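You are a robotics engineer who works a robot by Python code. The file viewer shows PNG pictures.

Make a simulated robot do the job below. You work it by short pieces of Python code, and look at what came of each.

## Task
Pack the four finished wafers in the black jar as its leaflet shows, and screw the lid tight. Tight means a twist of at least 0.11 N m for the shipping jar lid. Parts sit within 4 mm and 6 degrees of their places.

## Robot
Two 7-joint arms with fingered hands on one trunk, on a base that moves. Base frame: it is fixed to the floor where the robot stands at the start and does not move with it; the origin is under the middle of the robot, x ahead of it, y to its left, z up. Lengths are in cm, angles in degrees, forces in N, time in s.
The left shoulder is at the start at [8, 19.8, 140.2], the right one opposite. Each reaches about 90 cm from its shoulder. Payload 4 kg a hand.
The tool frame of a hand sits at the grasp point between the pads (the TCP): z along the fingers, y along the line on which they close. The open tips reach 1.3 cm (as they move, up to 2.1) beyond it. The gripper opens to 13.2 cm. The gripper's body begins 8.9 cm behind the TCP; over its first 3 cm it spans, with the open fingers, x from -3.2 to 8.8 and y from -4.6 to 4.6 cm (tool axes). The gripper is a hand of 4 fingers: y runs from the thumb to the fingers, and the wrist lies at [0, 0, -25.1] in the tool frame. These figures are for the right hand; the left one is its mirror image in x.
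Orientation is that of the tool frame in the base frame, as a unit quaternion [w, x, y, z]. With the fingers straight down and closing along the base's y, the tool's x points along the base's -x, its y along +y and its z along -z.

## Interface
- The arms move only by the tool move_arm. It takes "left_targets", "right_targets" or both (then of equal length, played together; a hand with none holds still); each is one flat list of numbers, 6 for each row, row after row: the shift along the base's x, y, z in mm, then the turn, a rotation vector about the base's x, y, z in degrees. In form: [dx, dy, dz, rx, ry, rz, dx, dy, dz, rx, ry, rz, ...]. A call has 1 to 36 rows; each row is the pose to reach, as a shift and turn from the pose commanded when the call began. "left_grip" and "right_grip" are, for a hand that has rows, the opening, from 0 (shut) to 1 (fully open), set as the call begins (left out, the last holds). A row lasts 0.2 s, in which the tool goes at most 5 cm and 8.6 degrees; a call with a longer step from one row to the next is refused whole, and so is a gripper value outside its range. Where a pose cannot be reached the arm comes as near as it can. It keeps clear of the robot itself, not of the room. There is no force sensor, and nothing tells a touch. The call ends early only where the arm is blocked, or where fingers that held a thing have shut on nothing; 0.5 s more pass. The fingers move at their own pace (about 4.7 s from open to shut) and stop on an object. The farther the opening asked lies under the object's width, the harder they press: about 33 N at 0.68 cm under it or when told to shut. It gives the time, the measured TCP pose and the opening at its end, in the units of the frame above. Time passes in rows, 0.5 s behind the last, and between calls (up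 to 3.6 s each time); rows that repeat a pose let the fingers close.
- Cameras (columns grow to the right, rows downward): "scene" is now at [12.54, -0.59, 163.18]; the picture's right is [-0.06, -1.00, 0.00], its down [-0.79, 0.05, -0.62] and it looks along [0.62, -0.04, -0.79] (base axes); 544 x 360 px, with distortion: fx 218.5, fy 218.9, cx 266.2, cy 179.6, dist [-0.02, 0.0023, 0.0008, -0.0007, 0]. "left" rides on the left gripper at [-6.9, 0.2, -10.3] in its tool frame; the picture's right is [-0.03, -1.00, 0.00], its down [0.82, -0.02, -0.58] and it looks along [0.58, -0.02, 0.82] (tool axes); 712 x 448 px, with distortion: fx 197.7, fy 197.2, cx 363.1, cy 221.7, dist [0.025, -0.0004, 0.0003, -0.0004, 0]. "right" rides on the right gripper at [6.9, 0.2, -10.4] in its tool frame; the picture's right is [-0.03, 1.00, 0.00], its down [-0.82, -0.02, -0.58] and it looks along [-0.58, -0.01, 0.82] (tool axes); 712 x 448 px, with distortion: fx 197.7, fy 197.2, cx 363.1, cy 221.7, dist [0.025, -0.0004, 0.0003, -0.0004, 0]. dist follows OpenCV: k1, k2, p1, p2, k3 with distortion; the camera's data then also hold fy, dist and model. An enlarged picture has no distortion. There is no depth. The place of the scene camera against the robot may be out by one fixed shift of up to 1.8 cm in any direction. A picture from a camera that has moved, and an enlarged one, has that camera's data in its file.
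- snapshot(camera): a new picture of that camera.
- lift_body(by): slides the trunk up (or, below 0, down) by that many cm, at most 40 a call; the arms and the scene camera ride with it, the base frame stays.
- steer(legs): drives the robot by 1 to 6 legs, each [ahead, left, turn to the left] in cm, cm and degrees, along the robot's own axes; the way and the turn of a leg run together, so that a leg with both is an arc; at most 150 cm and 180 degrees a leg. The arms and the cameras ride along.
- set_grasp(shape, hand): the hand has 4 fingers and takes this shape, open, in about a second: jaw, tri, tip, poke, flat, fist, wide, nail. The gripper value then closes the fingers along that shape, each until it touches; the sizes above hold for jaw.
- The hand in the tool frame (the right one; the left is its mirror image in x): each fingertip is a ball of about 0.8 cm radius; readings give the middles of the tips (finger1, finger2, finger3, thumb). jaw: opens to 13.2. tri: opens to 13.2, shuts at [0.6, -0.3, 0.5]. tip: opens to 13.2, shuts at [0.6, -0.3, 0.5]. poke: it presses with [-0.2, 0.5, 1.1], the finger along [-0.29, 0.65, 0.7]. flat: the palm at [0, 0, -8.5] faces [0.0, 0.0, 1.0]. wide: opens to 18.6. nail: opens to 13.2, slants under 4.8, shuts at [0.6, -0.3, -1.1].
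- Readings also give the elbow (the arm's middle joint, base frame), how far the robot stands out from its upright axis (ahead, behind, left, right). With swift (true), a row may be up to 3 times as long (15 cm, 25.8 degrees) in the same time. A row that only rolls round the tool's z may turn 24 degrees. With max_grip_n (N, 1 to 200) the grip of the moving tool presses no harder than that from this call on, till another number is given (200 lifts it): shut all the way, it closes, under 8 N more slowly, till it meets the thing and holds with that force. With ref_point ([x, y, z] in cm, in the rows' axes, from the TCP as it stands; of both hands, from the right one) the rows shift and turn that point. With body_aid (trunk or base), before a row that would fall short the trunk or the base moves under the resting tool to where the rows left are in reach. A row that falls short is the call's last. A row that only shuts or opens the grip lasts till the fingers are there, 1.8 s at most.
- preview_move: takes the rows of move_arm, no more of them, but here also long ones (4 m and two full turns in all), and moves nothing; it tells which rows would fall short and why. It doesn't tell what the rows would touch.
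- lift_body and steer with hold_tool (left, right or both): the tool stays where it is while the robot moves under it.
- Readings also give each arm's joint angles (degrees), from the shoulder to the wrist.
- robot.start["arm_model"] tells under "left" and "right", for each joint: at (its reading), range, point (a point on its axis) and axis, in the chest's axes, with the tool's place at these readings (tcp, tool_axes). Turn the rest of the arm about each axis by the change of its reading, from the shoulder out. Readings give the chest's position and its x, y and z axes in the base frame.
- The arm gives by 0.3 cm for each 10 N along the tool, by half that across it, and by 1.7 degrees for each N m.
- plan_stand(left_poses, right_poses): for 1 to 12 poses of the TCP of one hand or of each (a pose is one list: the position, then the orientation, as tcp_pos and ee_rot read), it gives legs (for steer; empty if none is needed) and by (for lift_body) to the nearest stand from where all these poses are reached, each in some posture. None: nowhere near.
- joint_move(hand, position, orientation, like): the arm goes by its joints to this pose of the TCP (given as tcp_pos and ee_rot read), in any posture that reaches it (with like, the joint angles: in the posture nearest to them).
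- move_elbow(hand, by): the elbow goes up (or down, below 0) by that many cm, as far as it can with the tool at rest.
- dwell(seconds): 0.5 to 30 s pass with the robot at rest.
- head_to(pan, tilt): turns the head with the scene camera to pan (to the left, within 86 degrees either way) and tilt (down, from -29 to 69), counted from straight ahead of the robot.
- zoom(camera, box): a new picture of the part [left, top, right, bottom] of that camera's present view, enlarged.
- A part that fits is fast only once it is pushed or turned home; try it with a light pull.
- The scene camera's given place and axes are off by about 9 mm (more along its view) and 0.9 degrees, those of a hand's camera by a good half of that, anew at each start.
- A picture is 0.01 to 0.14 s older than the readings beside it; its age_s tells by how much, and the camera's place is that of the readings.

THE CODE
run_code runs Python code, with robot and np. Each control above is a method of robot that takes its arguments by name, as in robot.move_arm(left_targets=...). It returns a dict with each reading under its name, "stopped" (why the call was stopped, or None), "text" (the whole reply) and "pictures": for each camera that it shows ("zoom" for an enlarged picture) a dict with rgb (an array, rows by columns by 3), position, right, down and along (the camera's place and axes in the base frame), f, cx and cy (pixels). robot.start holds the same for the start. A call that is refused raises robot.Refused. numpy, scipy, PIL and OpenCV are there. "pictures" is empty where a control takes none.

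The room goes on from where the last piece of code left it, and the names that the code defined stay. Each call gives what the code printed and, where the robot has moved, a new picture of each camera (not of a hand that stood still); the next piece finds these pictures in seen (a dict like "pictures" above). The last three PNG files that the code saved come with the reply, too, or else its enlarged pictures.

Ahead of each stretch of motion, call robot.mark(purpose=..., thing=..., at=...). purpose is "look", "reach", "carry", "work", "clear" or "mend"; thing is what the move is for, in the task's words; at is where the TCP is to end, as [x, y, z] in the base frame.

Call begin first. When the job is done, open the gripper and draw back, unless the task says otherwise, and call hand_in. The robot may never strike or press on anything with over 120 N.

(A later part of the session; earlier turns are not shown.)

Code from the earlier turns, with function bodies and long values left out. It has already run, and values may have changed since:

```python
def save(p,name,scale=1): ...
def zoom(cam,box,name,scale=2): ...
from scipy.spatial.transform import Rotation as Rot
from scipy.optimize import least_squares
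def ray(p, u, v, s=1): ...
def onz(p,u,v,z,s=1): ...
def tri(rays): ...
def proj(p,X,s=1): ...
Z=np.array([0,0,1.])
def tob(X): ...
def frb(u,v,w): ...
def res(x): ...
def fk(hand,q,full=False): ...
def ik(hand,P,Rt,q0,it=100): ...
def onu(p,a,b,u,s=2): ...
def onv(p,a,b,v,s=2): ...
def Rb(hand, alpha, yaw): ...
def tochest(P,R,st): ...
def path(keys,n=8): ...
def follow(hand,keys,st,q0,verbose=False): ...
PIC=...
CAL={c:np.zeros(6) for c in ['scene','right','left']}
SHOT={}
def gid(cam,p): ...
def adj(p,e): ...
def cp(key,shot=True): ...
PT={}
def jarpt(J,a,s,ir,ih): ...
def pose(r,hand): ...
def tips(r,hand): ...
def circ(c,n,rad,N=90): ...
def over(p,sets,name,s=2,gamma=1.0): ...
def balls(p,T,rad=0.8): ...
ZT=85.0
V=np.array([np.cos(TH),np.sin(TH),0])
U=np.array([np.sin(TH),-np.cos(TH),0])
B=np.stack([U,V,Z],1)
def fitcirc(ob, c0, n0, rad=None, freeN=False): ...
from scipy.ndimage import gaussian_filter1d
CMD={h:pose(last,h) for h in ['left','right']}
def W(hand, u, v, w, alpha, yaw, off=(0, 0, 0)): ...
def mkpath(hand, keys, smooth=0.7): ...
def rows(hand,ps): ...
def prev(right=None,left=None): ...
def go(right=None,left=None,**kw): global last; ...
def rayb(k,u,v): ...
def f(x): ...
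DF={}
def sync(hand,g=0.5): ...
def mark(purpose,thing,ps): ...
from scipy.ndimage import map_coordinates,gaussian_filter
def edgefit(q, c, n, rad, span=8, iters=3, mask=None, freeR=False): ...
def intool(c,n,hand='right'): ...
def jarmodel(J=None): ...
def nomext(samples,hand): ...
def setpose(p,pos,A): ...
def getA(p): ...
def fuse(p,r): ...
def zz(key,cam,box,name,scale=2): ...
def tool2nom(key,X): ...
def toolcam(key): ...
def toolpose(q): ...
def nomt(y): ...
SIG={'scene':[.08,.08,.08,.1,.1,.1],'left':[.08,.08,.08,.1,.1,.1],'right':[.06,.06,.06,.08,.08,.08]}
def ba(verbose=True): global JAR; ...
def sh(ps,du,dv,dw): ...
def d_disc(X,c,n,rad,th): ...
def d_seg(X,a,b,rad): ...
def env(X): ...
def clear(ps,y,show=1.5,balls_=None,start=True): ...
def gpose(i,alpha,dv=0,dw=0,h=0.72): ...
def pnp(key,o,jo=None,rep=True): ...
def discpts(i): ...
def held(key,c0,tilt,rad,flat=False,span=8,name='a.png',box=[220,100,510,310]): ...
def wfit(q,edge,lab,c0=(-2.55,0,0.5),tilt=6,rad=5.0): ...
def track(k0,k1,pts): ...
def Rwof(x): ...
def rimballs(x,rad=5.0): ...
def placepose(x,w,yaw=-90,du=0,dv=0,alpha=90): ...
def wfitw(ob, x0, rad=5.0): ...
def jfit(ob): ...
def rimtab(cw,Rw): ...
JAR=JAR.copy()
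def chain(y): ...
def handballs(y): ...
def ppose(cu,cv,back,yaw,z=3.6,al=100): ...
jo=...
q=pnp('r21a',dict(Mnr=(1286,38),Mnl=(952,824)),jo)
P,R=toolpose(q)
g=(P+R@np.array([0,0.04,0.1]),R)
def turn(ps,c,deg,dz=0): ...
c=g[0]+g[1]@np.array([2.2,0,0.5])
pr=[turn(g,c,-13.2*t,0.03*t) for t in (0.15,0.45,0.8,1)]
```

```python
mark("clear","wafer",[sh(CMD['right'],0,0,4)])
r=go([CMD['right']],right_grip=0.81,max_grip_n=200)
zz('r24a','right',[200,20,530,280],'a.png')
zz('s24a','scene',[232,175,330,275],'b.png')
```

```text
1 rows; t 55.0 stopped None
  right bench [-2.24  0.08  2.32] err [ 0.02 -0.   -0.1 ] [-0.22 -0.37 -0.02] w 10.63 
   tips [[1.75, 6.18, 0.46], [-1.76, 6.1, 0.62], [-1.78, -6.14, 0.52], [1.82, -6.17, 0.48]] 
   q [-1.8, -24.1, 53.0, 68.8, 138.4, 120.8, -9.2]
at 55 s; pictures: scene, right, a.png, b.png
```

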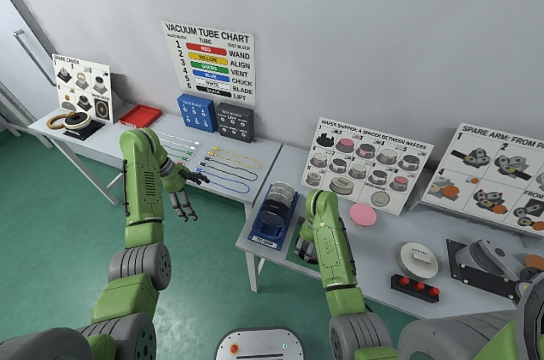

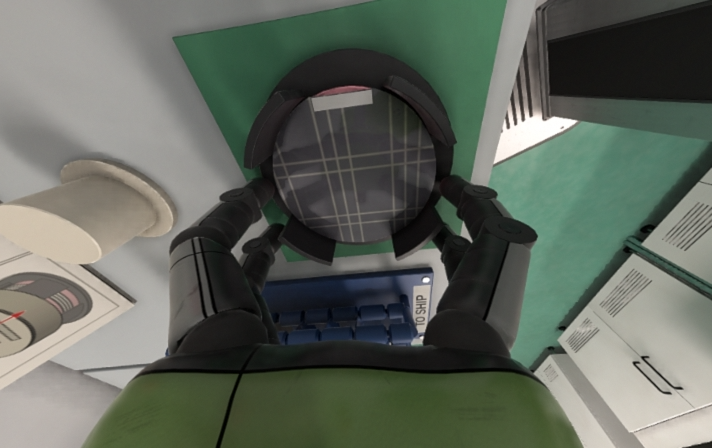

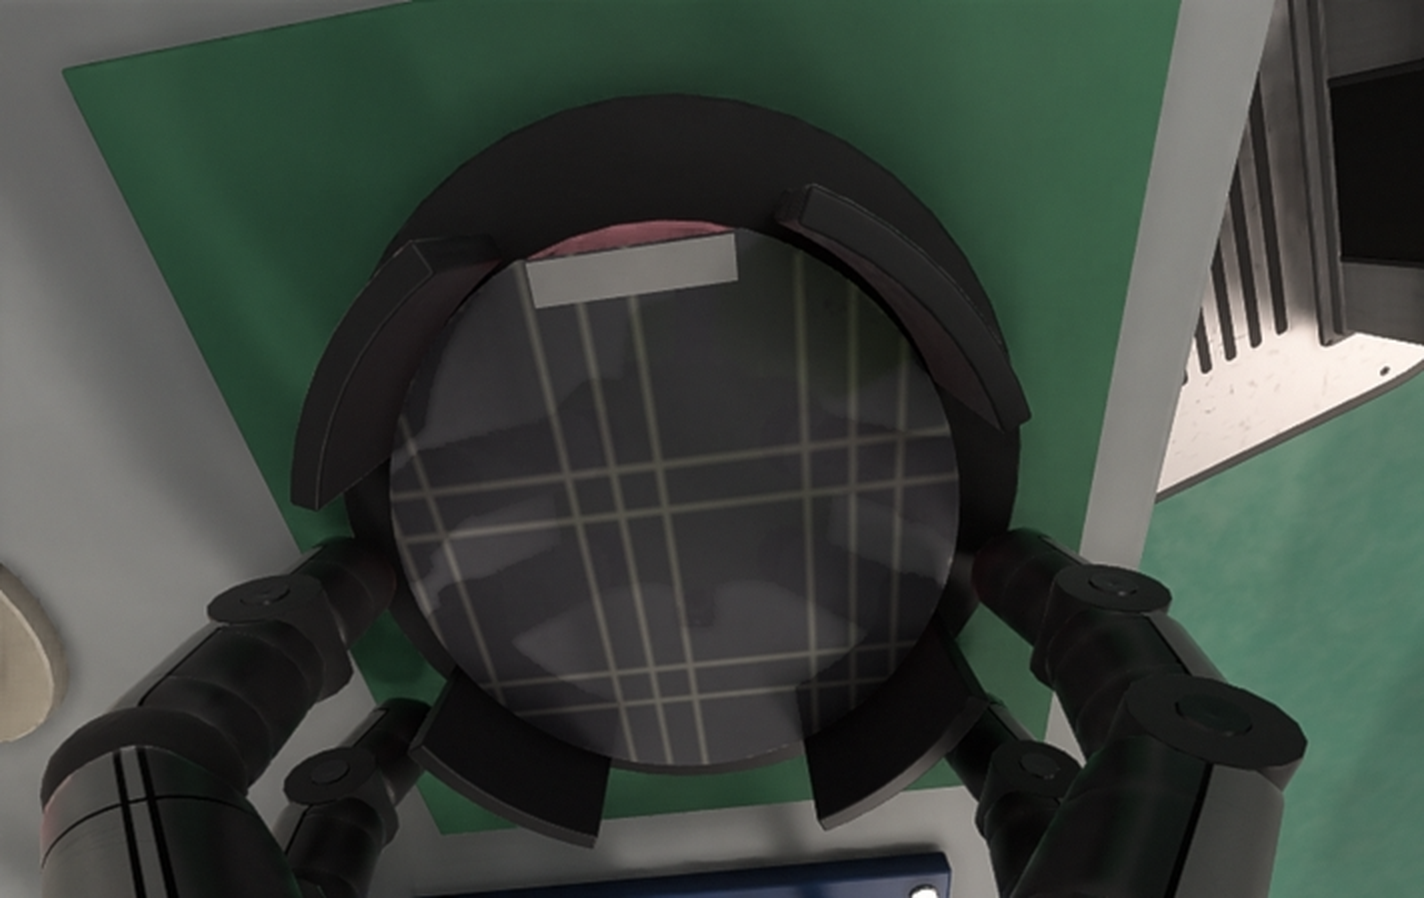

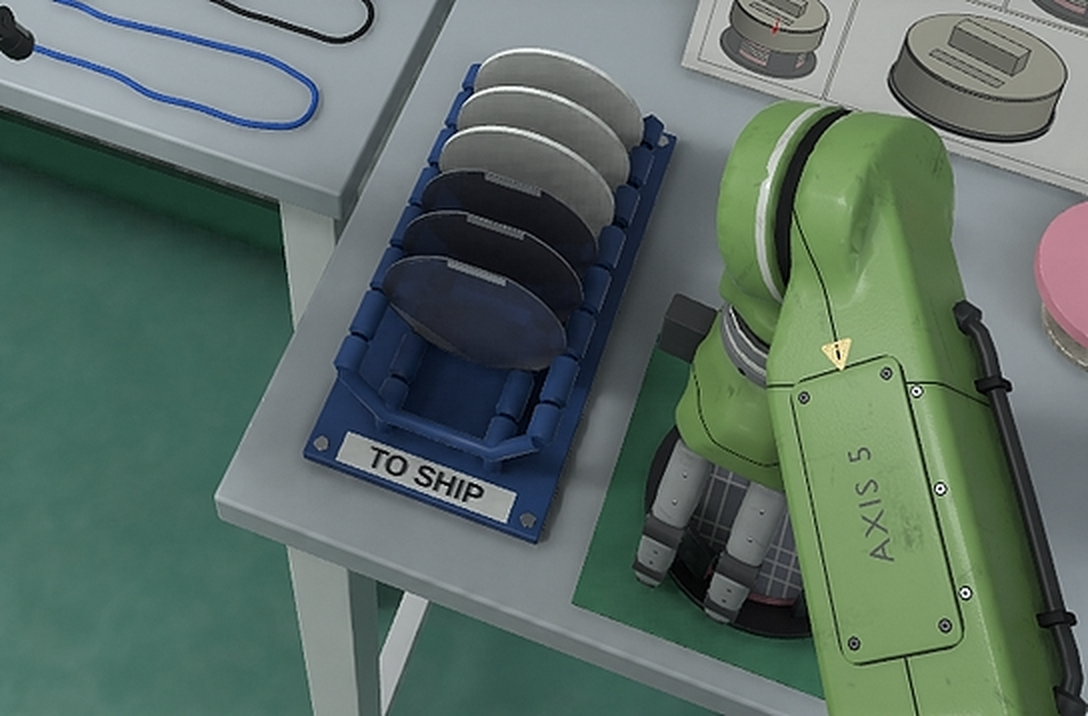

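```python
q=pnp('r24a',dict(Mfr=(62,70),Mfl=(441,834),Snr=(924,895)))
jx=jfit([(q,[(45,-1,1,1,414,239),(45,-1,0,1,432,272),(45,1,1,1,290,501),(45,1,0,1,317,510),(-45,1,1,1,813,182),(-45,1,0,1,801,222),(-45,-1,1,1,1031,417),(-45,-1,0,1,1007,431),(135,1,1,1,594,849),(135,1,0,1,599,837),(-135,-1,1,1,825,831),(-135,-1,0,1,818,821),(-135,1,1,1,988,703),(135,-1,1,1,409,751)])])
cw,Rw=wfitw([(q,[(390,490),(425,360),(490,280),(800,250),(930,375),(959,490),(935,612),(700,765),(560,735),(425,610)],[(537,308),(738,279)])],[-0,-0,1.8,0,0,0])
P,R=toolpose(q); CMD['right']=((P+CMD['right'][0])/2,Rot.from_matrix([R,CMD['right'][1]]).mean().as_matrix()); JAR[:3]=(JAR[:3]+jx)/2; print(JAR)
TC=(0,0,0.5)
p1=mkpath('right',[(sh(CMD['right'],0,0,4.5),1.8)],smooth=0.4)
r=go(p1)
pr=mkpath('right',[(W('right',-3,1,12.5,90,-95,TC),2.2),(W('right',-8,7,15.8,90,-92,TC),2.2),(W('right',-17.15,15.8,15.5,90,-90,TC),2.2),(W('right',-17.15,15.8,13,90,-90,TC),1.2)])
for i,p_ in enumerate(pr): clear([p_],max(1.2,6.15-0.28*i),1.5,start=False)
mark("reach","spacer",[W('right',-17.15,15.65,10.5,90,-90,TC)]); prev(pr);
```

```text
pnp [-0.02  0.01 -0.02 -0.   -0.01  0.02] max res 0.8
jar [ 0.05 -0.14 -1.05] 1.8
disc [-0.01 -0.12  1.8  -0.69  0.12 -0.68] rms 1.0
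[-0.04 -0.13 -0.56 20.66  5.19  5.51  3.29  0.78]
5 rows; t 56.5 stopped None
  right bench [-2.4   0.    6.79] err [-0.14 -0.08 -0.11] [ 0.15  0.02 -0.14] w 10.61 
   tips [[1.75, 6.18, 0.46], [-1.76, 6.1, 0.62], [-1.78, -6.14, 0.52], [1.82, -6.17, 0.48]] 
   q [-1.9, -27.0, 60.4, 70.3, 132.7, 130.1, -14.8]
clearance {}
clearance {}
clearance {}
clearance {}
clearance {}
clearance {}
clearance {}
clearance {}
clearance {}
clearance {}
clearance {}
clearance {}
clearance {}
clearance {}
clearance {}
clearance {}
clearance {'disc6': (1.31, 1), 'disc7': (1.43, 1)}
clearance {'disc6': (1.39, 1), 'disc7': (1.19, 1)}
18 rows: every row is in reach
right fingertips at the last pose, as now bent (base frame): [[90.0, 10.8, 97.9], [91.5, 14.1, 97.8], [102.7, 9.2, 97.9], [101.3, 5.8, 97.9]]
at 56 s; pictures: scene, right
```

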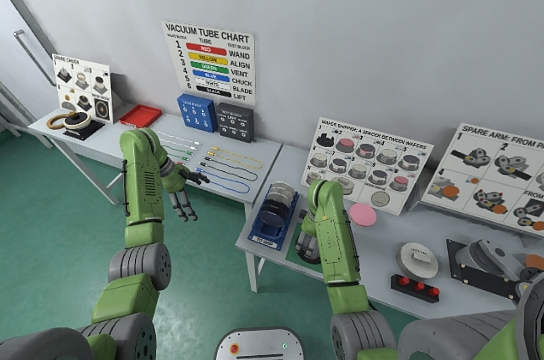

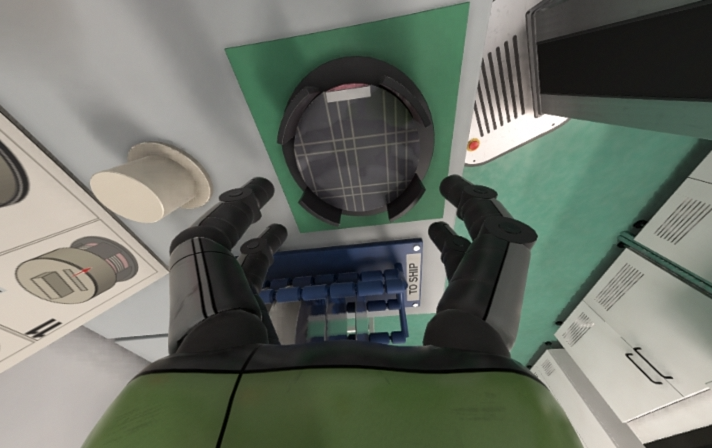

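```python
def green(q):
    im=q['rgb'].astype(float)+6; return gaussian_filter((im[...,1]-im[...,0])/(im[...,1]+im[...,0]),0.7)
def scan(G,C,nn,span,thr):
    # step from green (side -n) to not green (side +n)
    s=np.arange(-span,span+.01,0.25); out=[]
    for c,n in zip(C,nn):
        L=c+np.outer(s,n)
        if L.min()<1 or L[:,0].max()>G.shape[1]-2 or L[:,1].max()>G.shape[0]-2: out.append(None); continue
        g=map_coordinates(G,[L[:,1],L[:,0]],order=1); a=g[:6].mean(); b=g[-6:].mean()
        if a<0.15 or a-b<thr: out.append(None); continue
        out.append((L,n))
    return out
def locate(q,L):
    im=q['rgb'].astype(float); pr_=np.stack([map_coordinates(im[...,k],[L[:,1],L[:,0]],order=1) for k in range(3)],1)
    g=-gaussian_filter1d(pr_[:,1]-pr_[:,0],3,order=1,mode='nearest'); return L[np.argmax(g)]
def matpose(key,extra=None):
    cam,p=PIC[key]; G=green(p); e=np.zeros(6); ns=['Mnl','Mnr','Mfr','Mfl']; cen=np.mean([PT[n] for n in ns],0)
    for span in (10,5):
        q=adj(p,CAL[cam]+e); ob=[]
        for i in range(4):
            a,b=PT[ns[i-1]],PT[ns[i]]; X=a+np.outer(np.linspace(.04,.96,30),b-a); C=proj(q,X); t=C[-1]-C[0]; t/=np.linalg.norm(t); n=np.array([t[1],-t[0]])
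            if n@(proj(q,cen)[0]-C[15])>0: n=-n
            pts=[locate(q,o[0]) for o in scan(G,C,[n]*30,span,0.15) if o]
            if len(pts)>2: ob.append((a,b,np.array(pts)))
        def f(e):
            q=adj(p,CAL[cam]+e); r=list(e/SIG[cam])
            for a,b,pts in ob:
                C=proj(q,[a,b]); t=C[1]-C[0]; t/=np.linalg.norm(t); d=pts-C[0]; r+=list((t[0]*d[:,1]-t[1]*d[:,0])/(0.5*np.sqrt(len(pts)/2)))
            if extra: r+=list(((proj(q,[PT[n] for n in extra],2)-np.array(list(extra.values())))/1.5).ravel())
            return r
        s=least_squares(f,e,loss='soft_l1',f_scale=1); e=s.x
    SHOT[gid(cam,p)]=e; print('mat',[len(o[2]) for o in ob],e); return cp(key)
def jarcentre(q):
    G=green(q); x=JAR[:2].copy(); an=np.linspace(0,2*np.pi,90,endpoint=False); dirs=np.outer(np.cos(an),U)+np.outer(np.sin(an),V)
    def model(x,rad):
        X=frb(x[0],x[1],0)+rad*dirs; near=np.sum((q['position']-X)*dirs,1)>0; X[:,2]=ZT+np.where(near,0.17,0.70); return proj(q,X)
    rad=6.4
    for span in (9,5):
        C=model(x,rad); t=np.roll(C,-1,0)-np.roll(C,1,0); t/=np.linalg.norm(t,axis=1)[:,None]; nn=np.stack([t[:,1],-t[:,0]],1)
        if nn[0]@(C.mean(0)-C[0])<0: nn=-nn
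        o=scan(G,C,nn,span,0.15); idx=[i for i in range(90) if o[i]]; pts=np.array([locate(q,o[i][0]) for i in idx])
        s=least_squares(lambda y:np.r_[np.sum((model(y,y[2])[idx]-pts)*nn[idx],1),(y[2]-6.4)*60],[*x,rad],loss='cauchy',f_scale=0.6); x=s.x[:2]; rad=s.x[2]
    print('jar centre',s.x,len(idx),np.median(np.abs(s.fun)).round(2)); return x
zz('r25a','right',[205,0,500,260],'a.png'); q=matpose('r25a'); x=jarcentre(q)
JAR[:2]=x
over(q,[jarmodel(),[PT[k] for k in PT],circ(frb(*cw),Z,5)],'a.png',gamma=0.6)
P,R=toolpose(q); print(tob(P),tob(CMD['right'][0]))
r=go(pr,right_grip=1.3/13.2)
zz('r26a','right',[270,120,450,290],'b.png')
zz('l26a','left',[385,235,460,350],'c.png')
```

```text
mat [27, 25, 30, 30] [-0.01 -0.13  0.    0.02  0.02 -0.02]
jar centre [ 0.08 -0.11  6.35] 68 0.06
[-2.32  0.13  6.73] [-2.26  0.08  6.9 ]
18 rows; t 60.4 stopped None
  right bench [-17.18  15.74  13.39] err [-0.03 -0.06 -0.11] [ 0.16  0.03 -0.33] w 1.37 
   tips [[1.8, 1.36, 0.49], [-1.79, 1.4, 0.56], [-1.82, -1.35, 0.48], [1.82, -1.45, 0.43]] 
   q [-8.5, 29.8, 35.7, 34.0, 137.4, 123.1, -10.0]
at 60 s; pictures: scene, right, a.png, b.png, c.png
```

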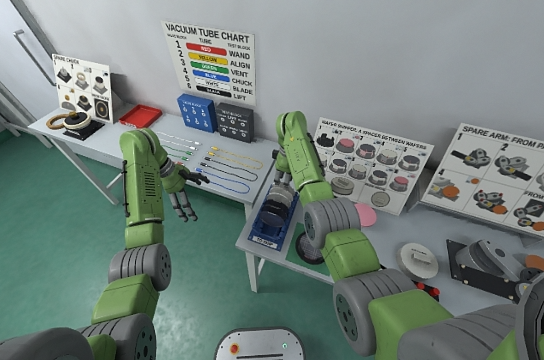

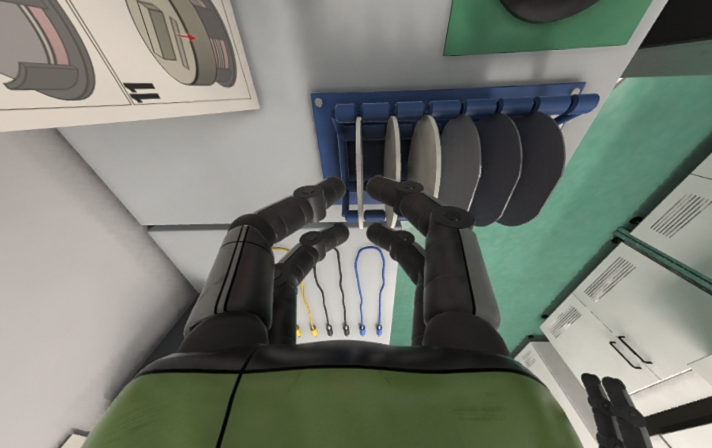

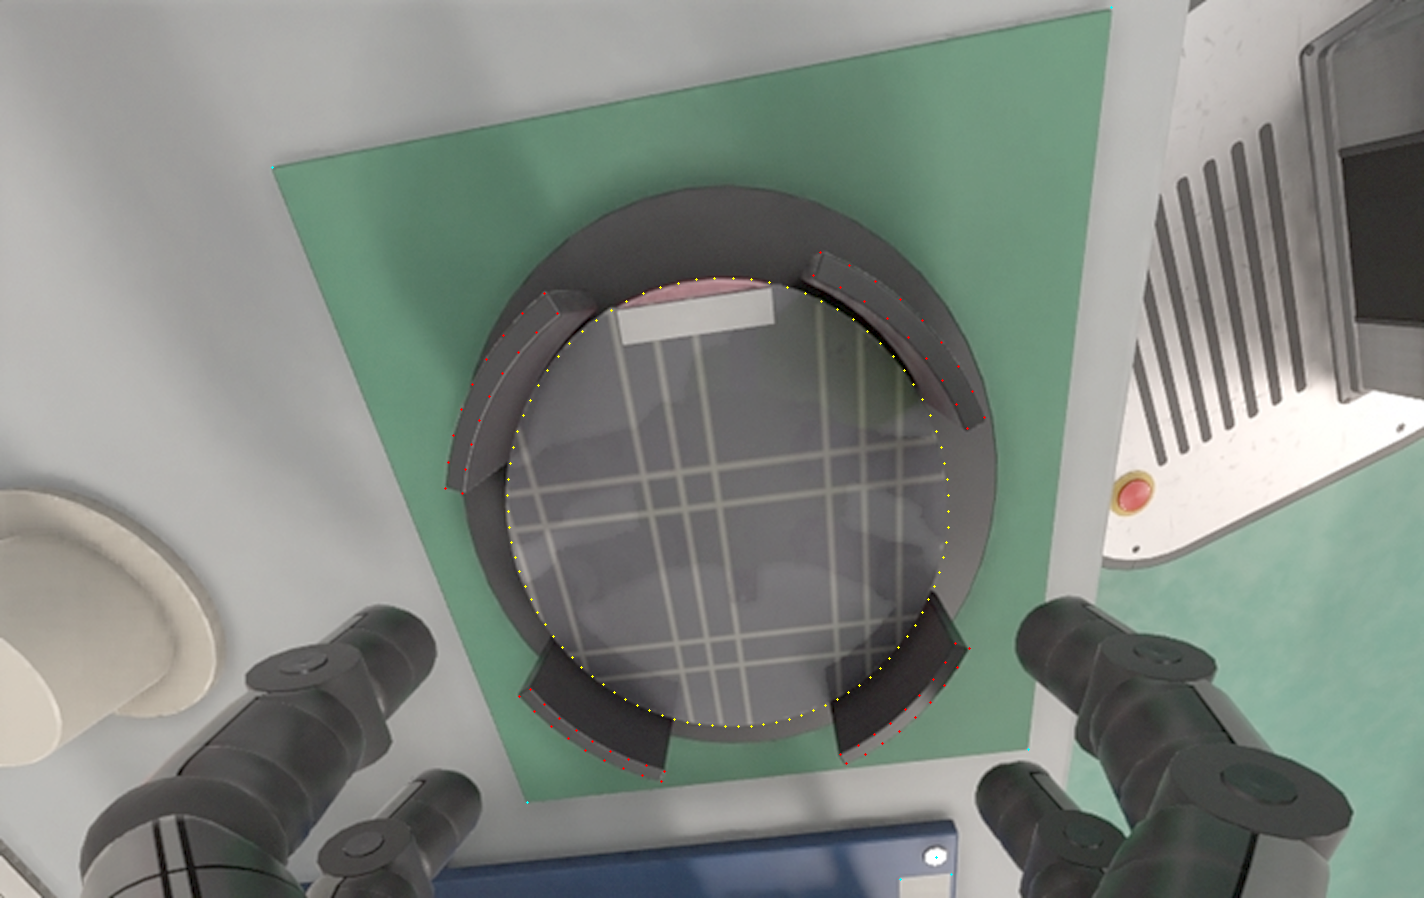

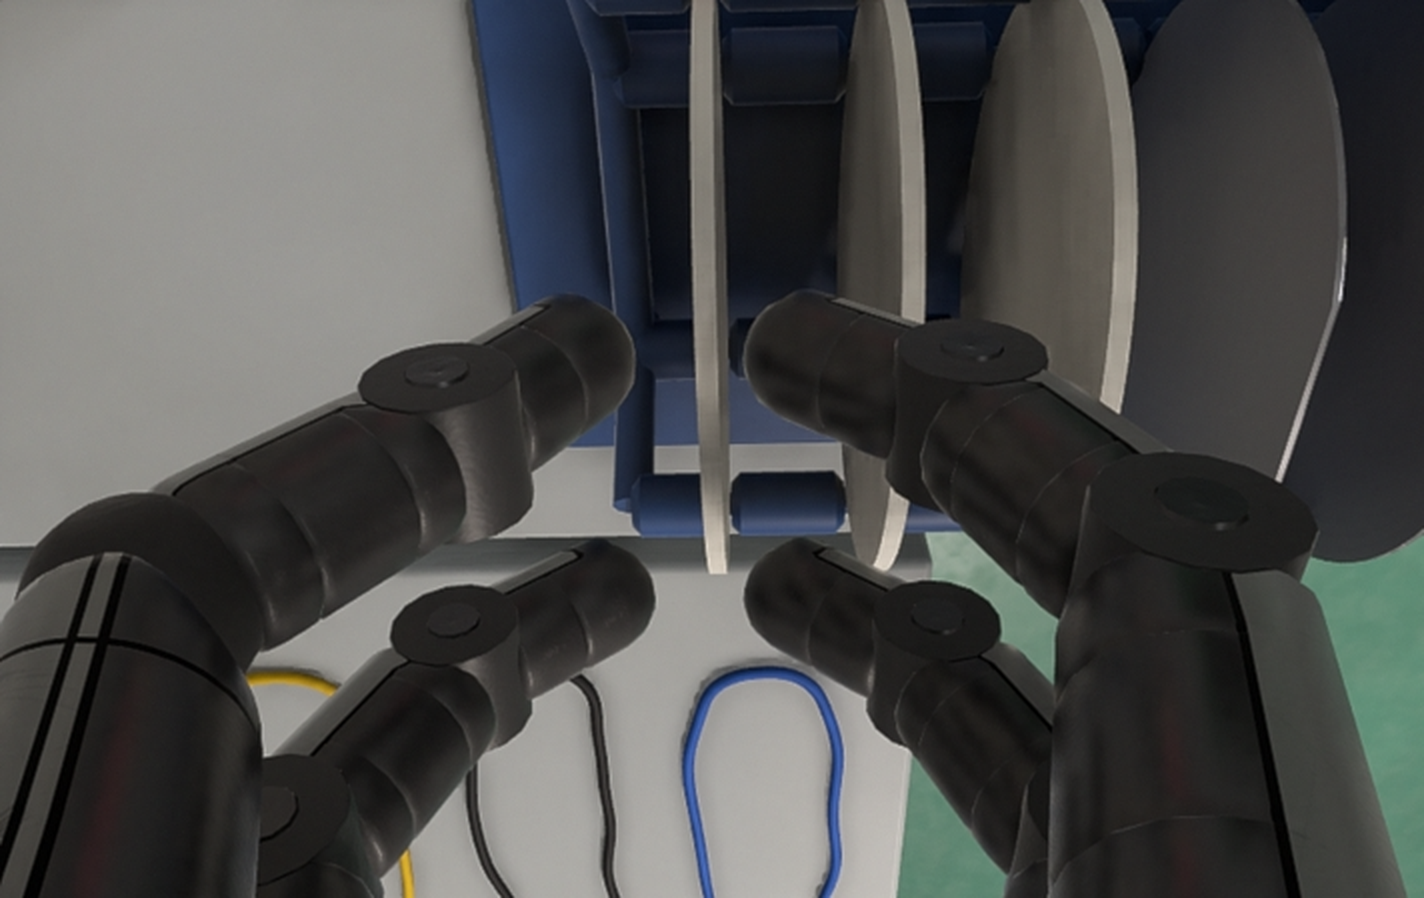

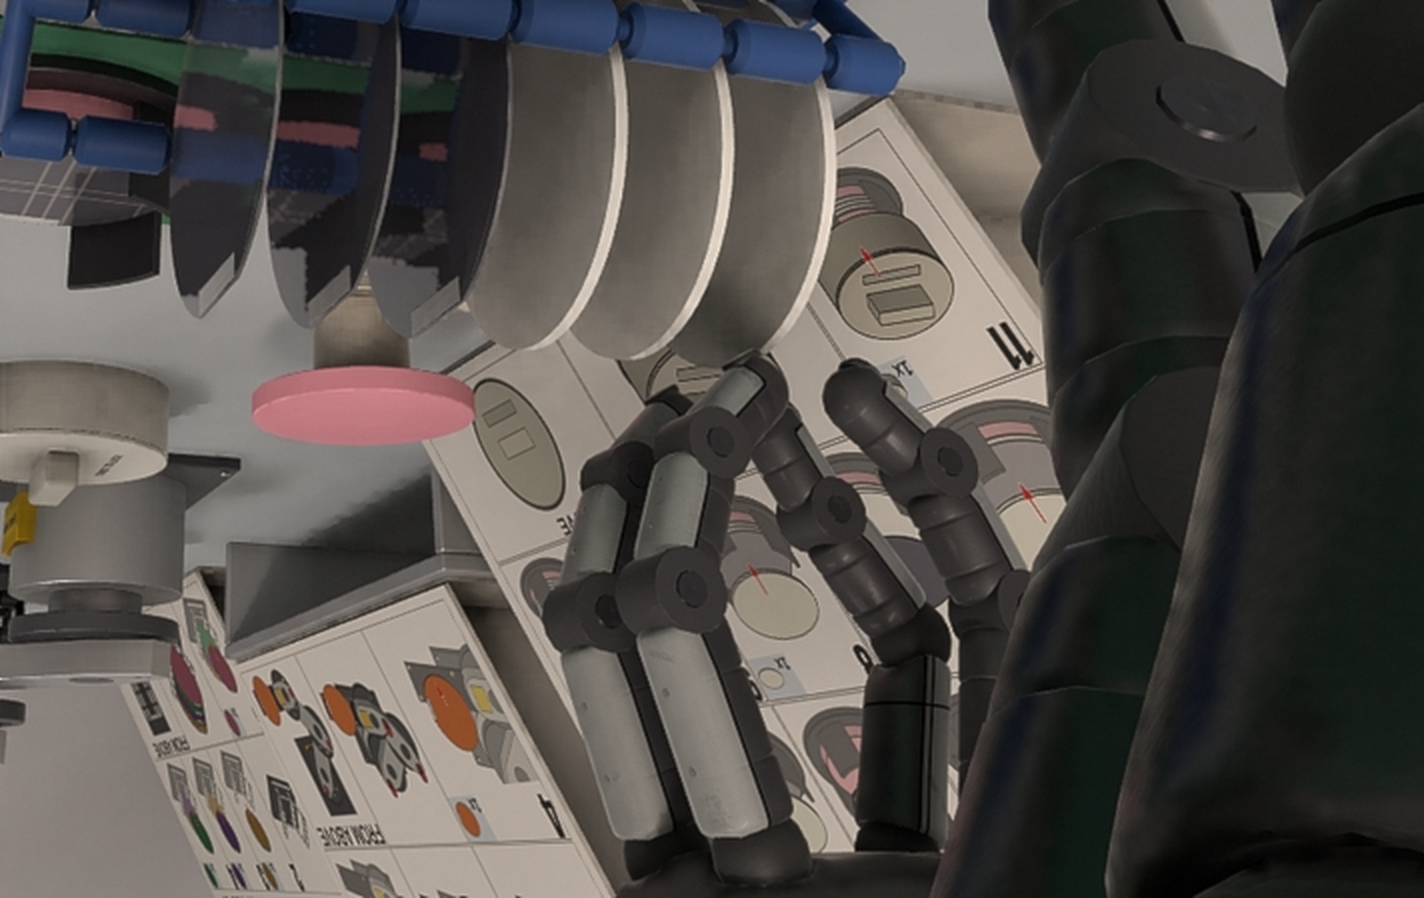

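```python
qt=toolcam('r26a')
for w in [(938,616,-0.92),(455,620,-0.92),(972,347,2.68),(437,369,2.68),(1203,501,2.8),(268,805,-0.8)]:
    o,d=ray(qt,*w[:2],2); print(o+d*(w[2]-o[0])/d[0])
zz('r26b','right',[300,30,640,250],'a.png')
over(qt,balls(qt,nomt(1.43)),'b.png',gamma=0.7)
```

```text
[-0.92  3.02 -1.07]
[-0.92 -3.   -1.05]
[ 2.68  3.02 -1.02]
[ 2.68 -2.51 -1.38]
[ 2.8   4.25 -4.16]
[-0.8  -4.21 -4.08]
at 60 s; pictures: a.png, b.png
```

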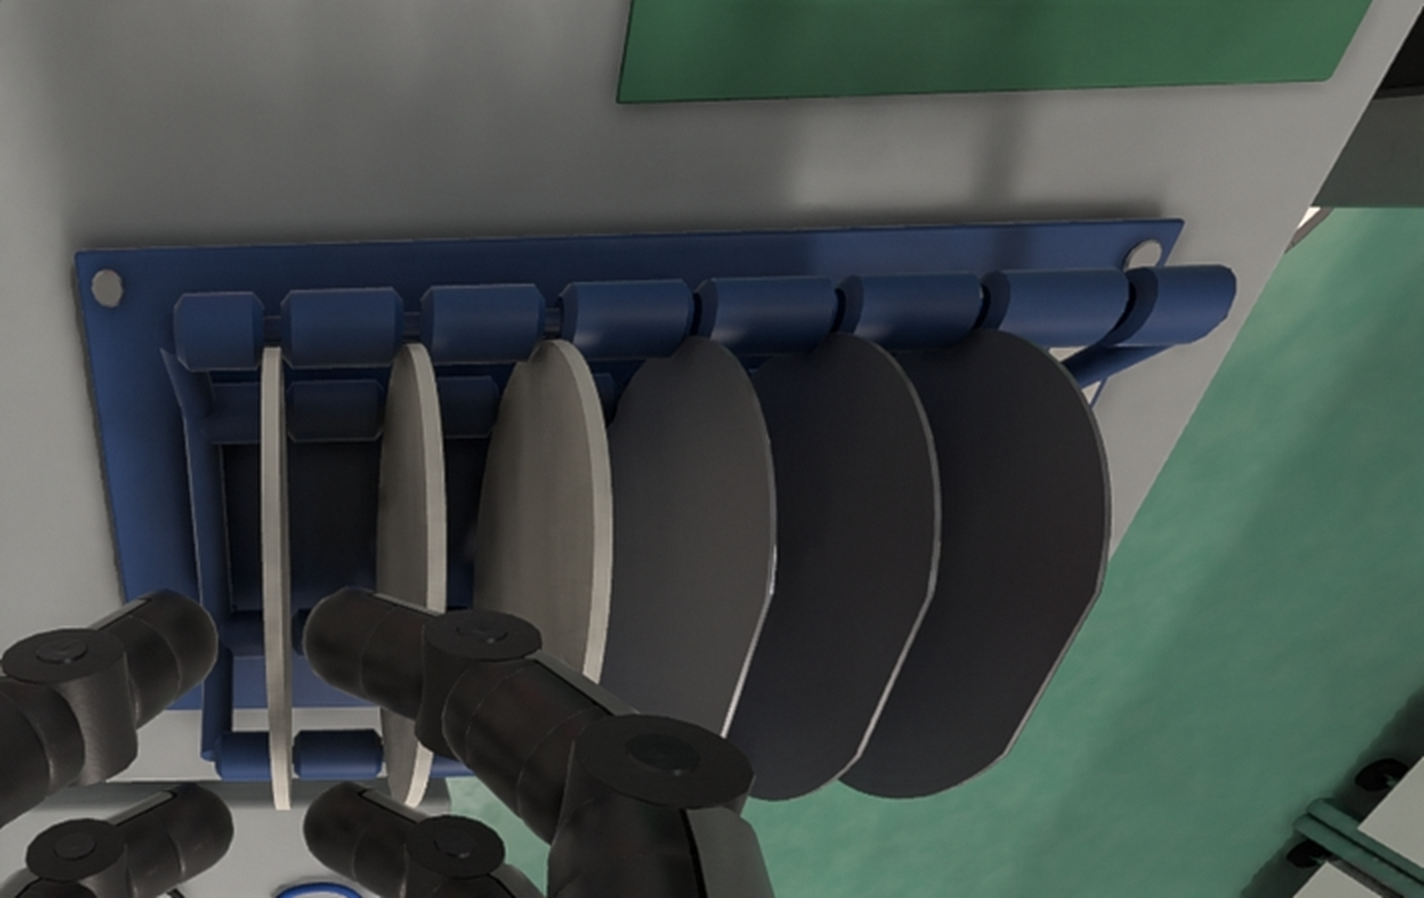

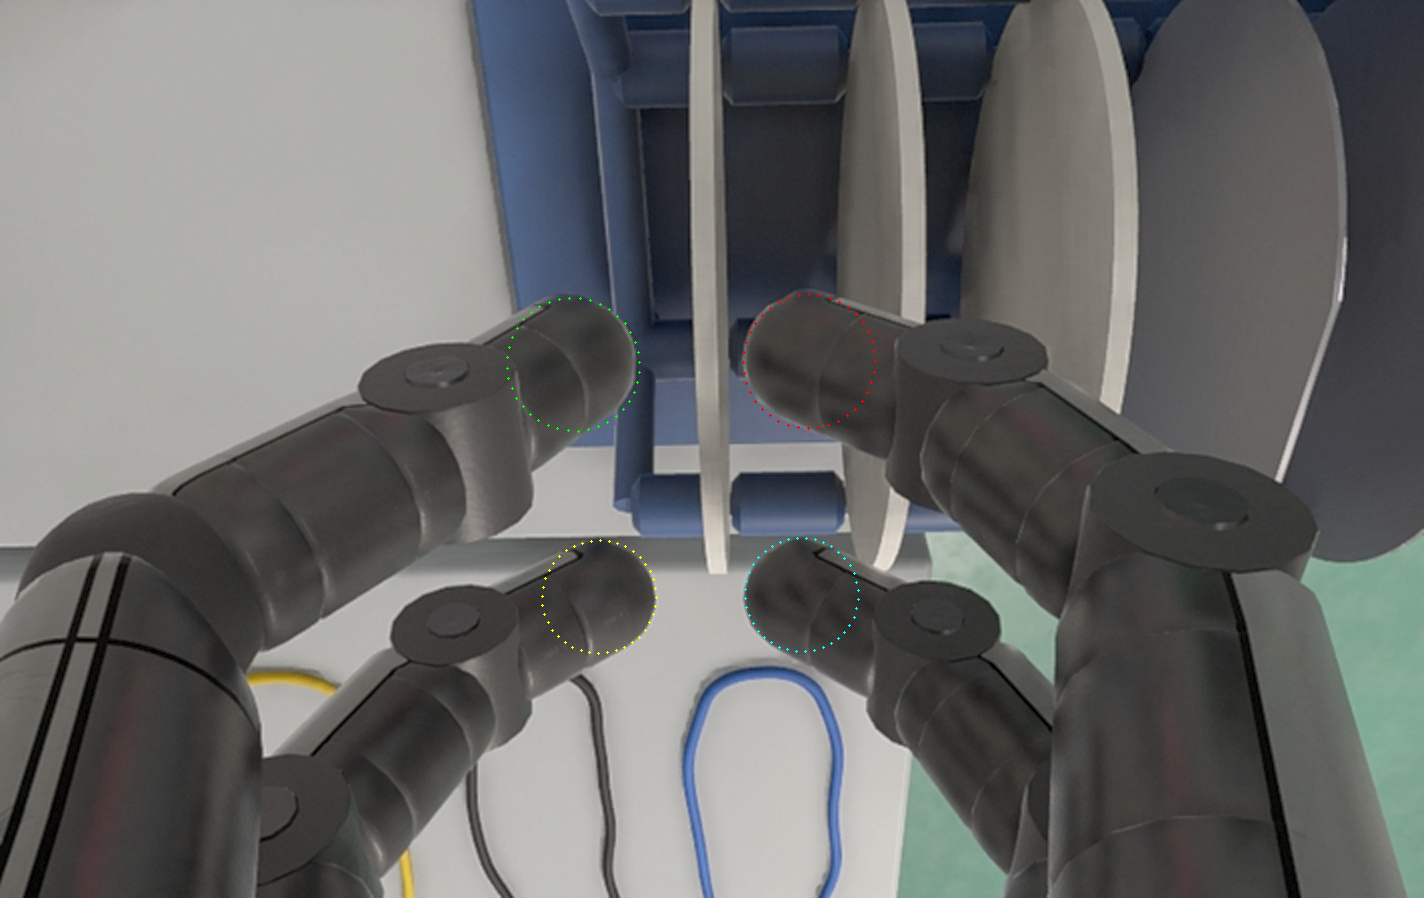

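```python
SL=[48,23,16,8,0]
def chain(y):
    s=np.radians(np.interp(y,[0.8,1.43,4.87,5.6,6.37,7.4],[49,46,23,16,7,0])); k2=np.array([y+2.2*np.sin(s),0.5-2.2*np.cos(s)]); k1=np.array([np.interp(y,[0.8,1.43,4.87,6.37,7.4],[3.95,4.23,5.67,5.9,5.9]),np.interp(y,[0.8,1.43,4.87,6.37],[-3.95,-4.1,-4.85,-4.95])])
    return np.array([[y,0.5,0.8],[*k2,0.88],[*k1,1.0],[2.7,-8.7,1.1]])
q=pnp('r26b',dict(Sfr=(107,288),Mfl=(617,103),Mnl=(1329,80),Snr=(1143,256)))
P,R=toolpose(q); print(tob(P),tob(CMD['right'][0]),B.T@Rot.from_matrix(R@CMD['right'][1].T).as_rotvec(degrees=True))
def rimv(q,pts,rad,cz=6.5,cu=-17.13):
    out=[]
    for w in pts:
        o,d=ray(q,*w,2); o=tob(o); d=B.T@d; e=o[[0,2]]-[cu,cz]; d2=d[[0,2]]; a=d2@d2; b=e@d2; disc=max(b*b-a*(e@e-rad*rad),0); out.append(o+d*(-b-np.sqrt(disc))/a)
    out=np.array(out); A=np.c_[np.ones(len(out)),out[:,0]-cu,out[:,2]-10.7]; co=np.linalg.lstsq(A,out[:,1],rcond=None)[0]
    print('v at pinch',co[0].round(2),'yaw',np.degrees(co[1]).round(1),'lean',np.degrees(co[2]).round(1),out[:,1],out[:,0]); return co
qa=cp('r26a')
c7=rimv(qa,[(705,0),(705,100),(708,200),(712,400),(715,500),(717,565)],4.95)
c7=rimv(q,[(271,348),(270,450),(273,550),(277,700),(282,800)],4.95)
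c6=rimv(q,[(414,346),(430,420),(437,520),(436,590),(420,785)],4.95)
c5=rimv(q,[(560,342),(590,410),(603,520),(598,620),(592,670)],4.95)
c4=rimv(q,[(705,338),(755,400),(775,520),(771,590),(740,690),(725,735)],5)
c3=rimv(q,[(850,335),(912,395),(939,520),(930,595),(860,755)],5)
c2=rimv(q,[(1005,332),(1075,385),(1109,510),(1098,590),(1005,755)],5)
o,d=ray(qa,698,400,2); o2,d2=ray(qa,727,400,2); print('thick',np.linalg.norm(d-d2)*np.linalg.norm(frb(-16,15.7,11.3)-o))
```

```text
pnp [-0.05 -0.01 -0.07  0.03 -0.01 -0.04] max res 1.6
[-17.18  15.81  13.38] [-17.15  15.8   13.5 ] [ 0.16  0.03 -0.37]
v at pinch 15.62 yaw -0.4 lean -1.1 [15.65 15.63 15.6  15.61 15.62 15.66] [-12.22 -13.13 -14.16 -16.65 -18.42 -20.54]
v at pinch 15.66 yaw 0.0 lean -0.8 [15.72 15.68 15.65 15.65 15.66] [-12.21 -13.29 -14.64 -17.19 -20.31]
v at pinch 12.84 yaw 0.7 lean 0.3 [12.87 12.89 12.86 12.87 12.81] [-12.19 -12.95 -14.26 -15.28 -19.61]
v at pinch 9.97 yaw 2.5 lean 3.1 [ 9.92 10.1  10.06 10.06 10.04] [-12.21 -12.87 -14.3  -15.81 -16.69]
v at pinch 7.31 yaw -2.0 lean -2.0 [7.28 7.25 7.2  7.2  7.35 7.29] [-12.13 -12.78 -14.33 -15.36 -17.1  -18.12]
v at pinch 4.49 yaw 0.3 lean -0.2 [4.52 4.54 4.48 4.5  4.48] [-12.13 -12.76 -14.38 -15.48 -18.72]
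v at pinch 1.68 yaw 0.4 lean 1.1 [1.62 1.69 1.68 1.7  1.68] [-12.13 -12.69 -14.29 -15.45 -18.79]
thick 0.4012022673102906
at 60 s; pictures: none, as the robot has not moved
```

```python
for i,v in zip(range(2,8),(1.68,4.49,7.22,10.06,12.85,15.63)): DF[i]=(np.array([-17.1-0.008*i,v,6.52 if i<5 else 6.42]),5.0,np.array([0,1.,0]),0)
CMD['right']=(P+[0,0,0.02],Rot.from_matrix([R,R,CMD['right'][1]]).mean().as_matrix())
gp=W('right',-17.16,15.68,10.62,90,-90,TC)
clear([gp],1.15,start=False); clear([gp],0.95,start=False)
pr=mkpath('right',[(W('right',-17.16,15.66,11.75,90,-90,TC),0.5)],smooth=0.4)
r=go(pr,right_grip=0.75/13.2)
def between(key,name='a.png',box=[310,150,410,260]):
    zz(key,'right',box,name); qt=toolcam(key)
    over(qt,[np.array([[x,0,z] for x in np.arange(-4,4.1,0.25) for z in (0.5,)]),],name,gamma=0.7)
between('r27a')
```

```text
clearance {'disc6': (-0.17, 1), 'disc7': (0.15, 1)}
clearance {'disc6': (-0.09, 1), 'disc7': (-0.05, 1)}
4 rows; t 61.7 stopped None
  right bench [-17.28  15.75  12.17] err [-0.12  0.09 -0.08] [0.06 0.1  0.09] w 0.74 
   tips [[1.81, 1.14, 0.46], [-1.83, 1.23, 0.44], [-1.78, -1.23, 0.48], [1.78, -1.22, 0.56]] 
   q [-8.6, 30.0, 34.0, 34.1, 138.5, 121.1, -9.3]
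at 62 s; pictures: scene, right, a.png
```

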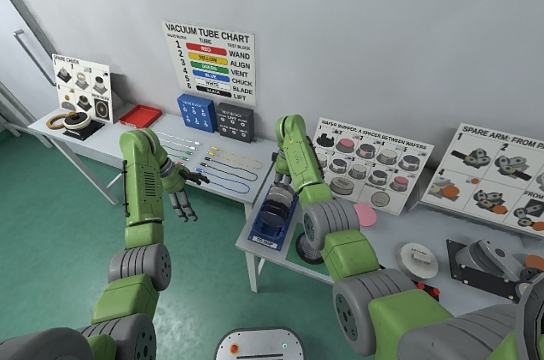

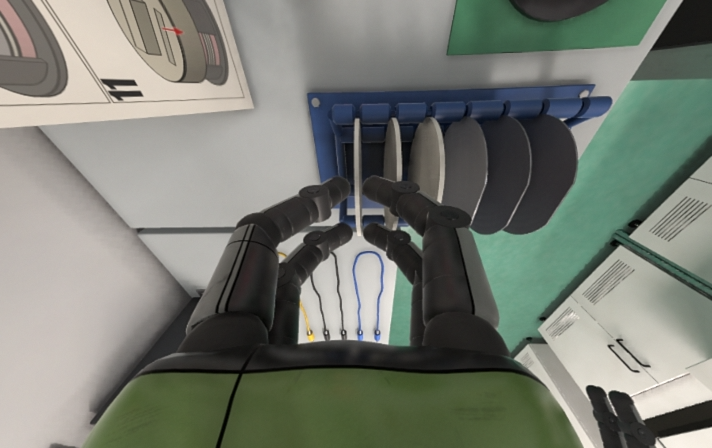

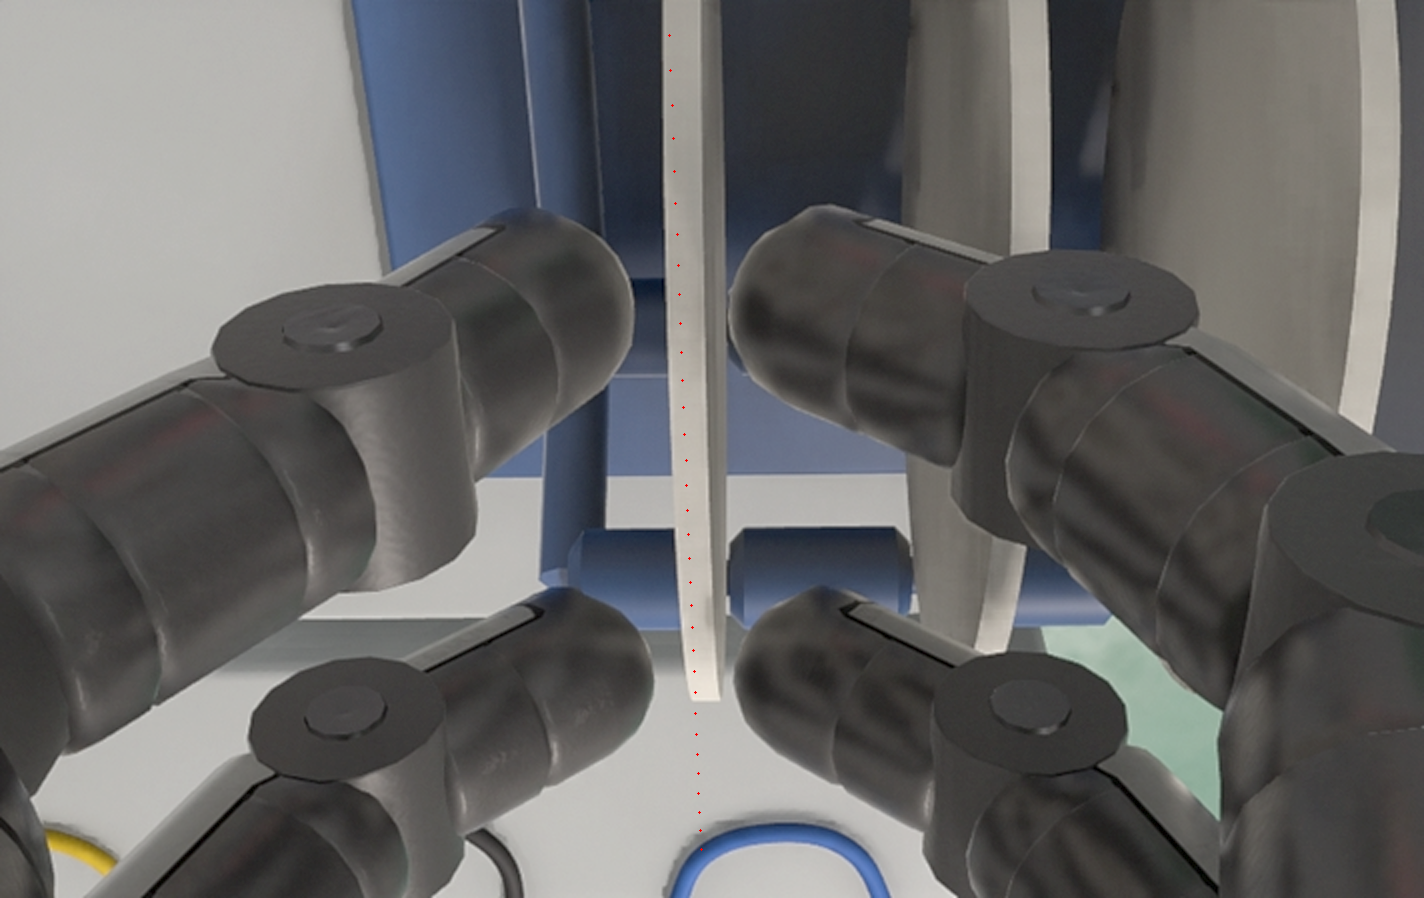

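```python
pr=mkpath('right',[(sh(CMD['right'],0.05,0,-1.03),0.5)],smooth=0.4)
r=go(pr)
r=go([sh(CMD['right'],0,-0.04,0)]*3,right_grip=0,max_grip_n=10)
between('r28a',box=[300,100,440,270])
zz('l28a','left',[385,235,460,330],'b.png')
```

```text
4 rows; t 62.8 stopped None
  right bench [-17.19  15.57  11.29] err [-0.08 -0.09  0.07] [0.06 0.1  0.09] w 0.74 
   tips [[1.81, 1.09, 0.47], [-1.83, 1.23, 0.44], [-1.78, -1.23, 0.48], [1.78, -1.22, 0.56]] 
   q [-8.6, 30.3, 32.5, 34.2, 139.5, 119.3, -8.3]
3 rows; t 64.1 stopped None
  right bench [-17.18  15.67  11.26] err [-0.07  0.05  0.04] [-0.1   0.06  0.09] w 0.01 
   tips [[1.83, 0.67, 0.53], [-1.81, 0.78, 0.46], [-1.79, -0.6, 0.47], [1.82, -0.6, 0.52]] 
   q [-8.6, 30.2, 32.5, 34.3, 139.6, 119.3, -8.3]
at 64 s; pictures: scene, right, a.png, b.png
```

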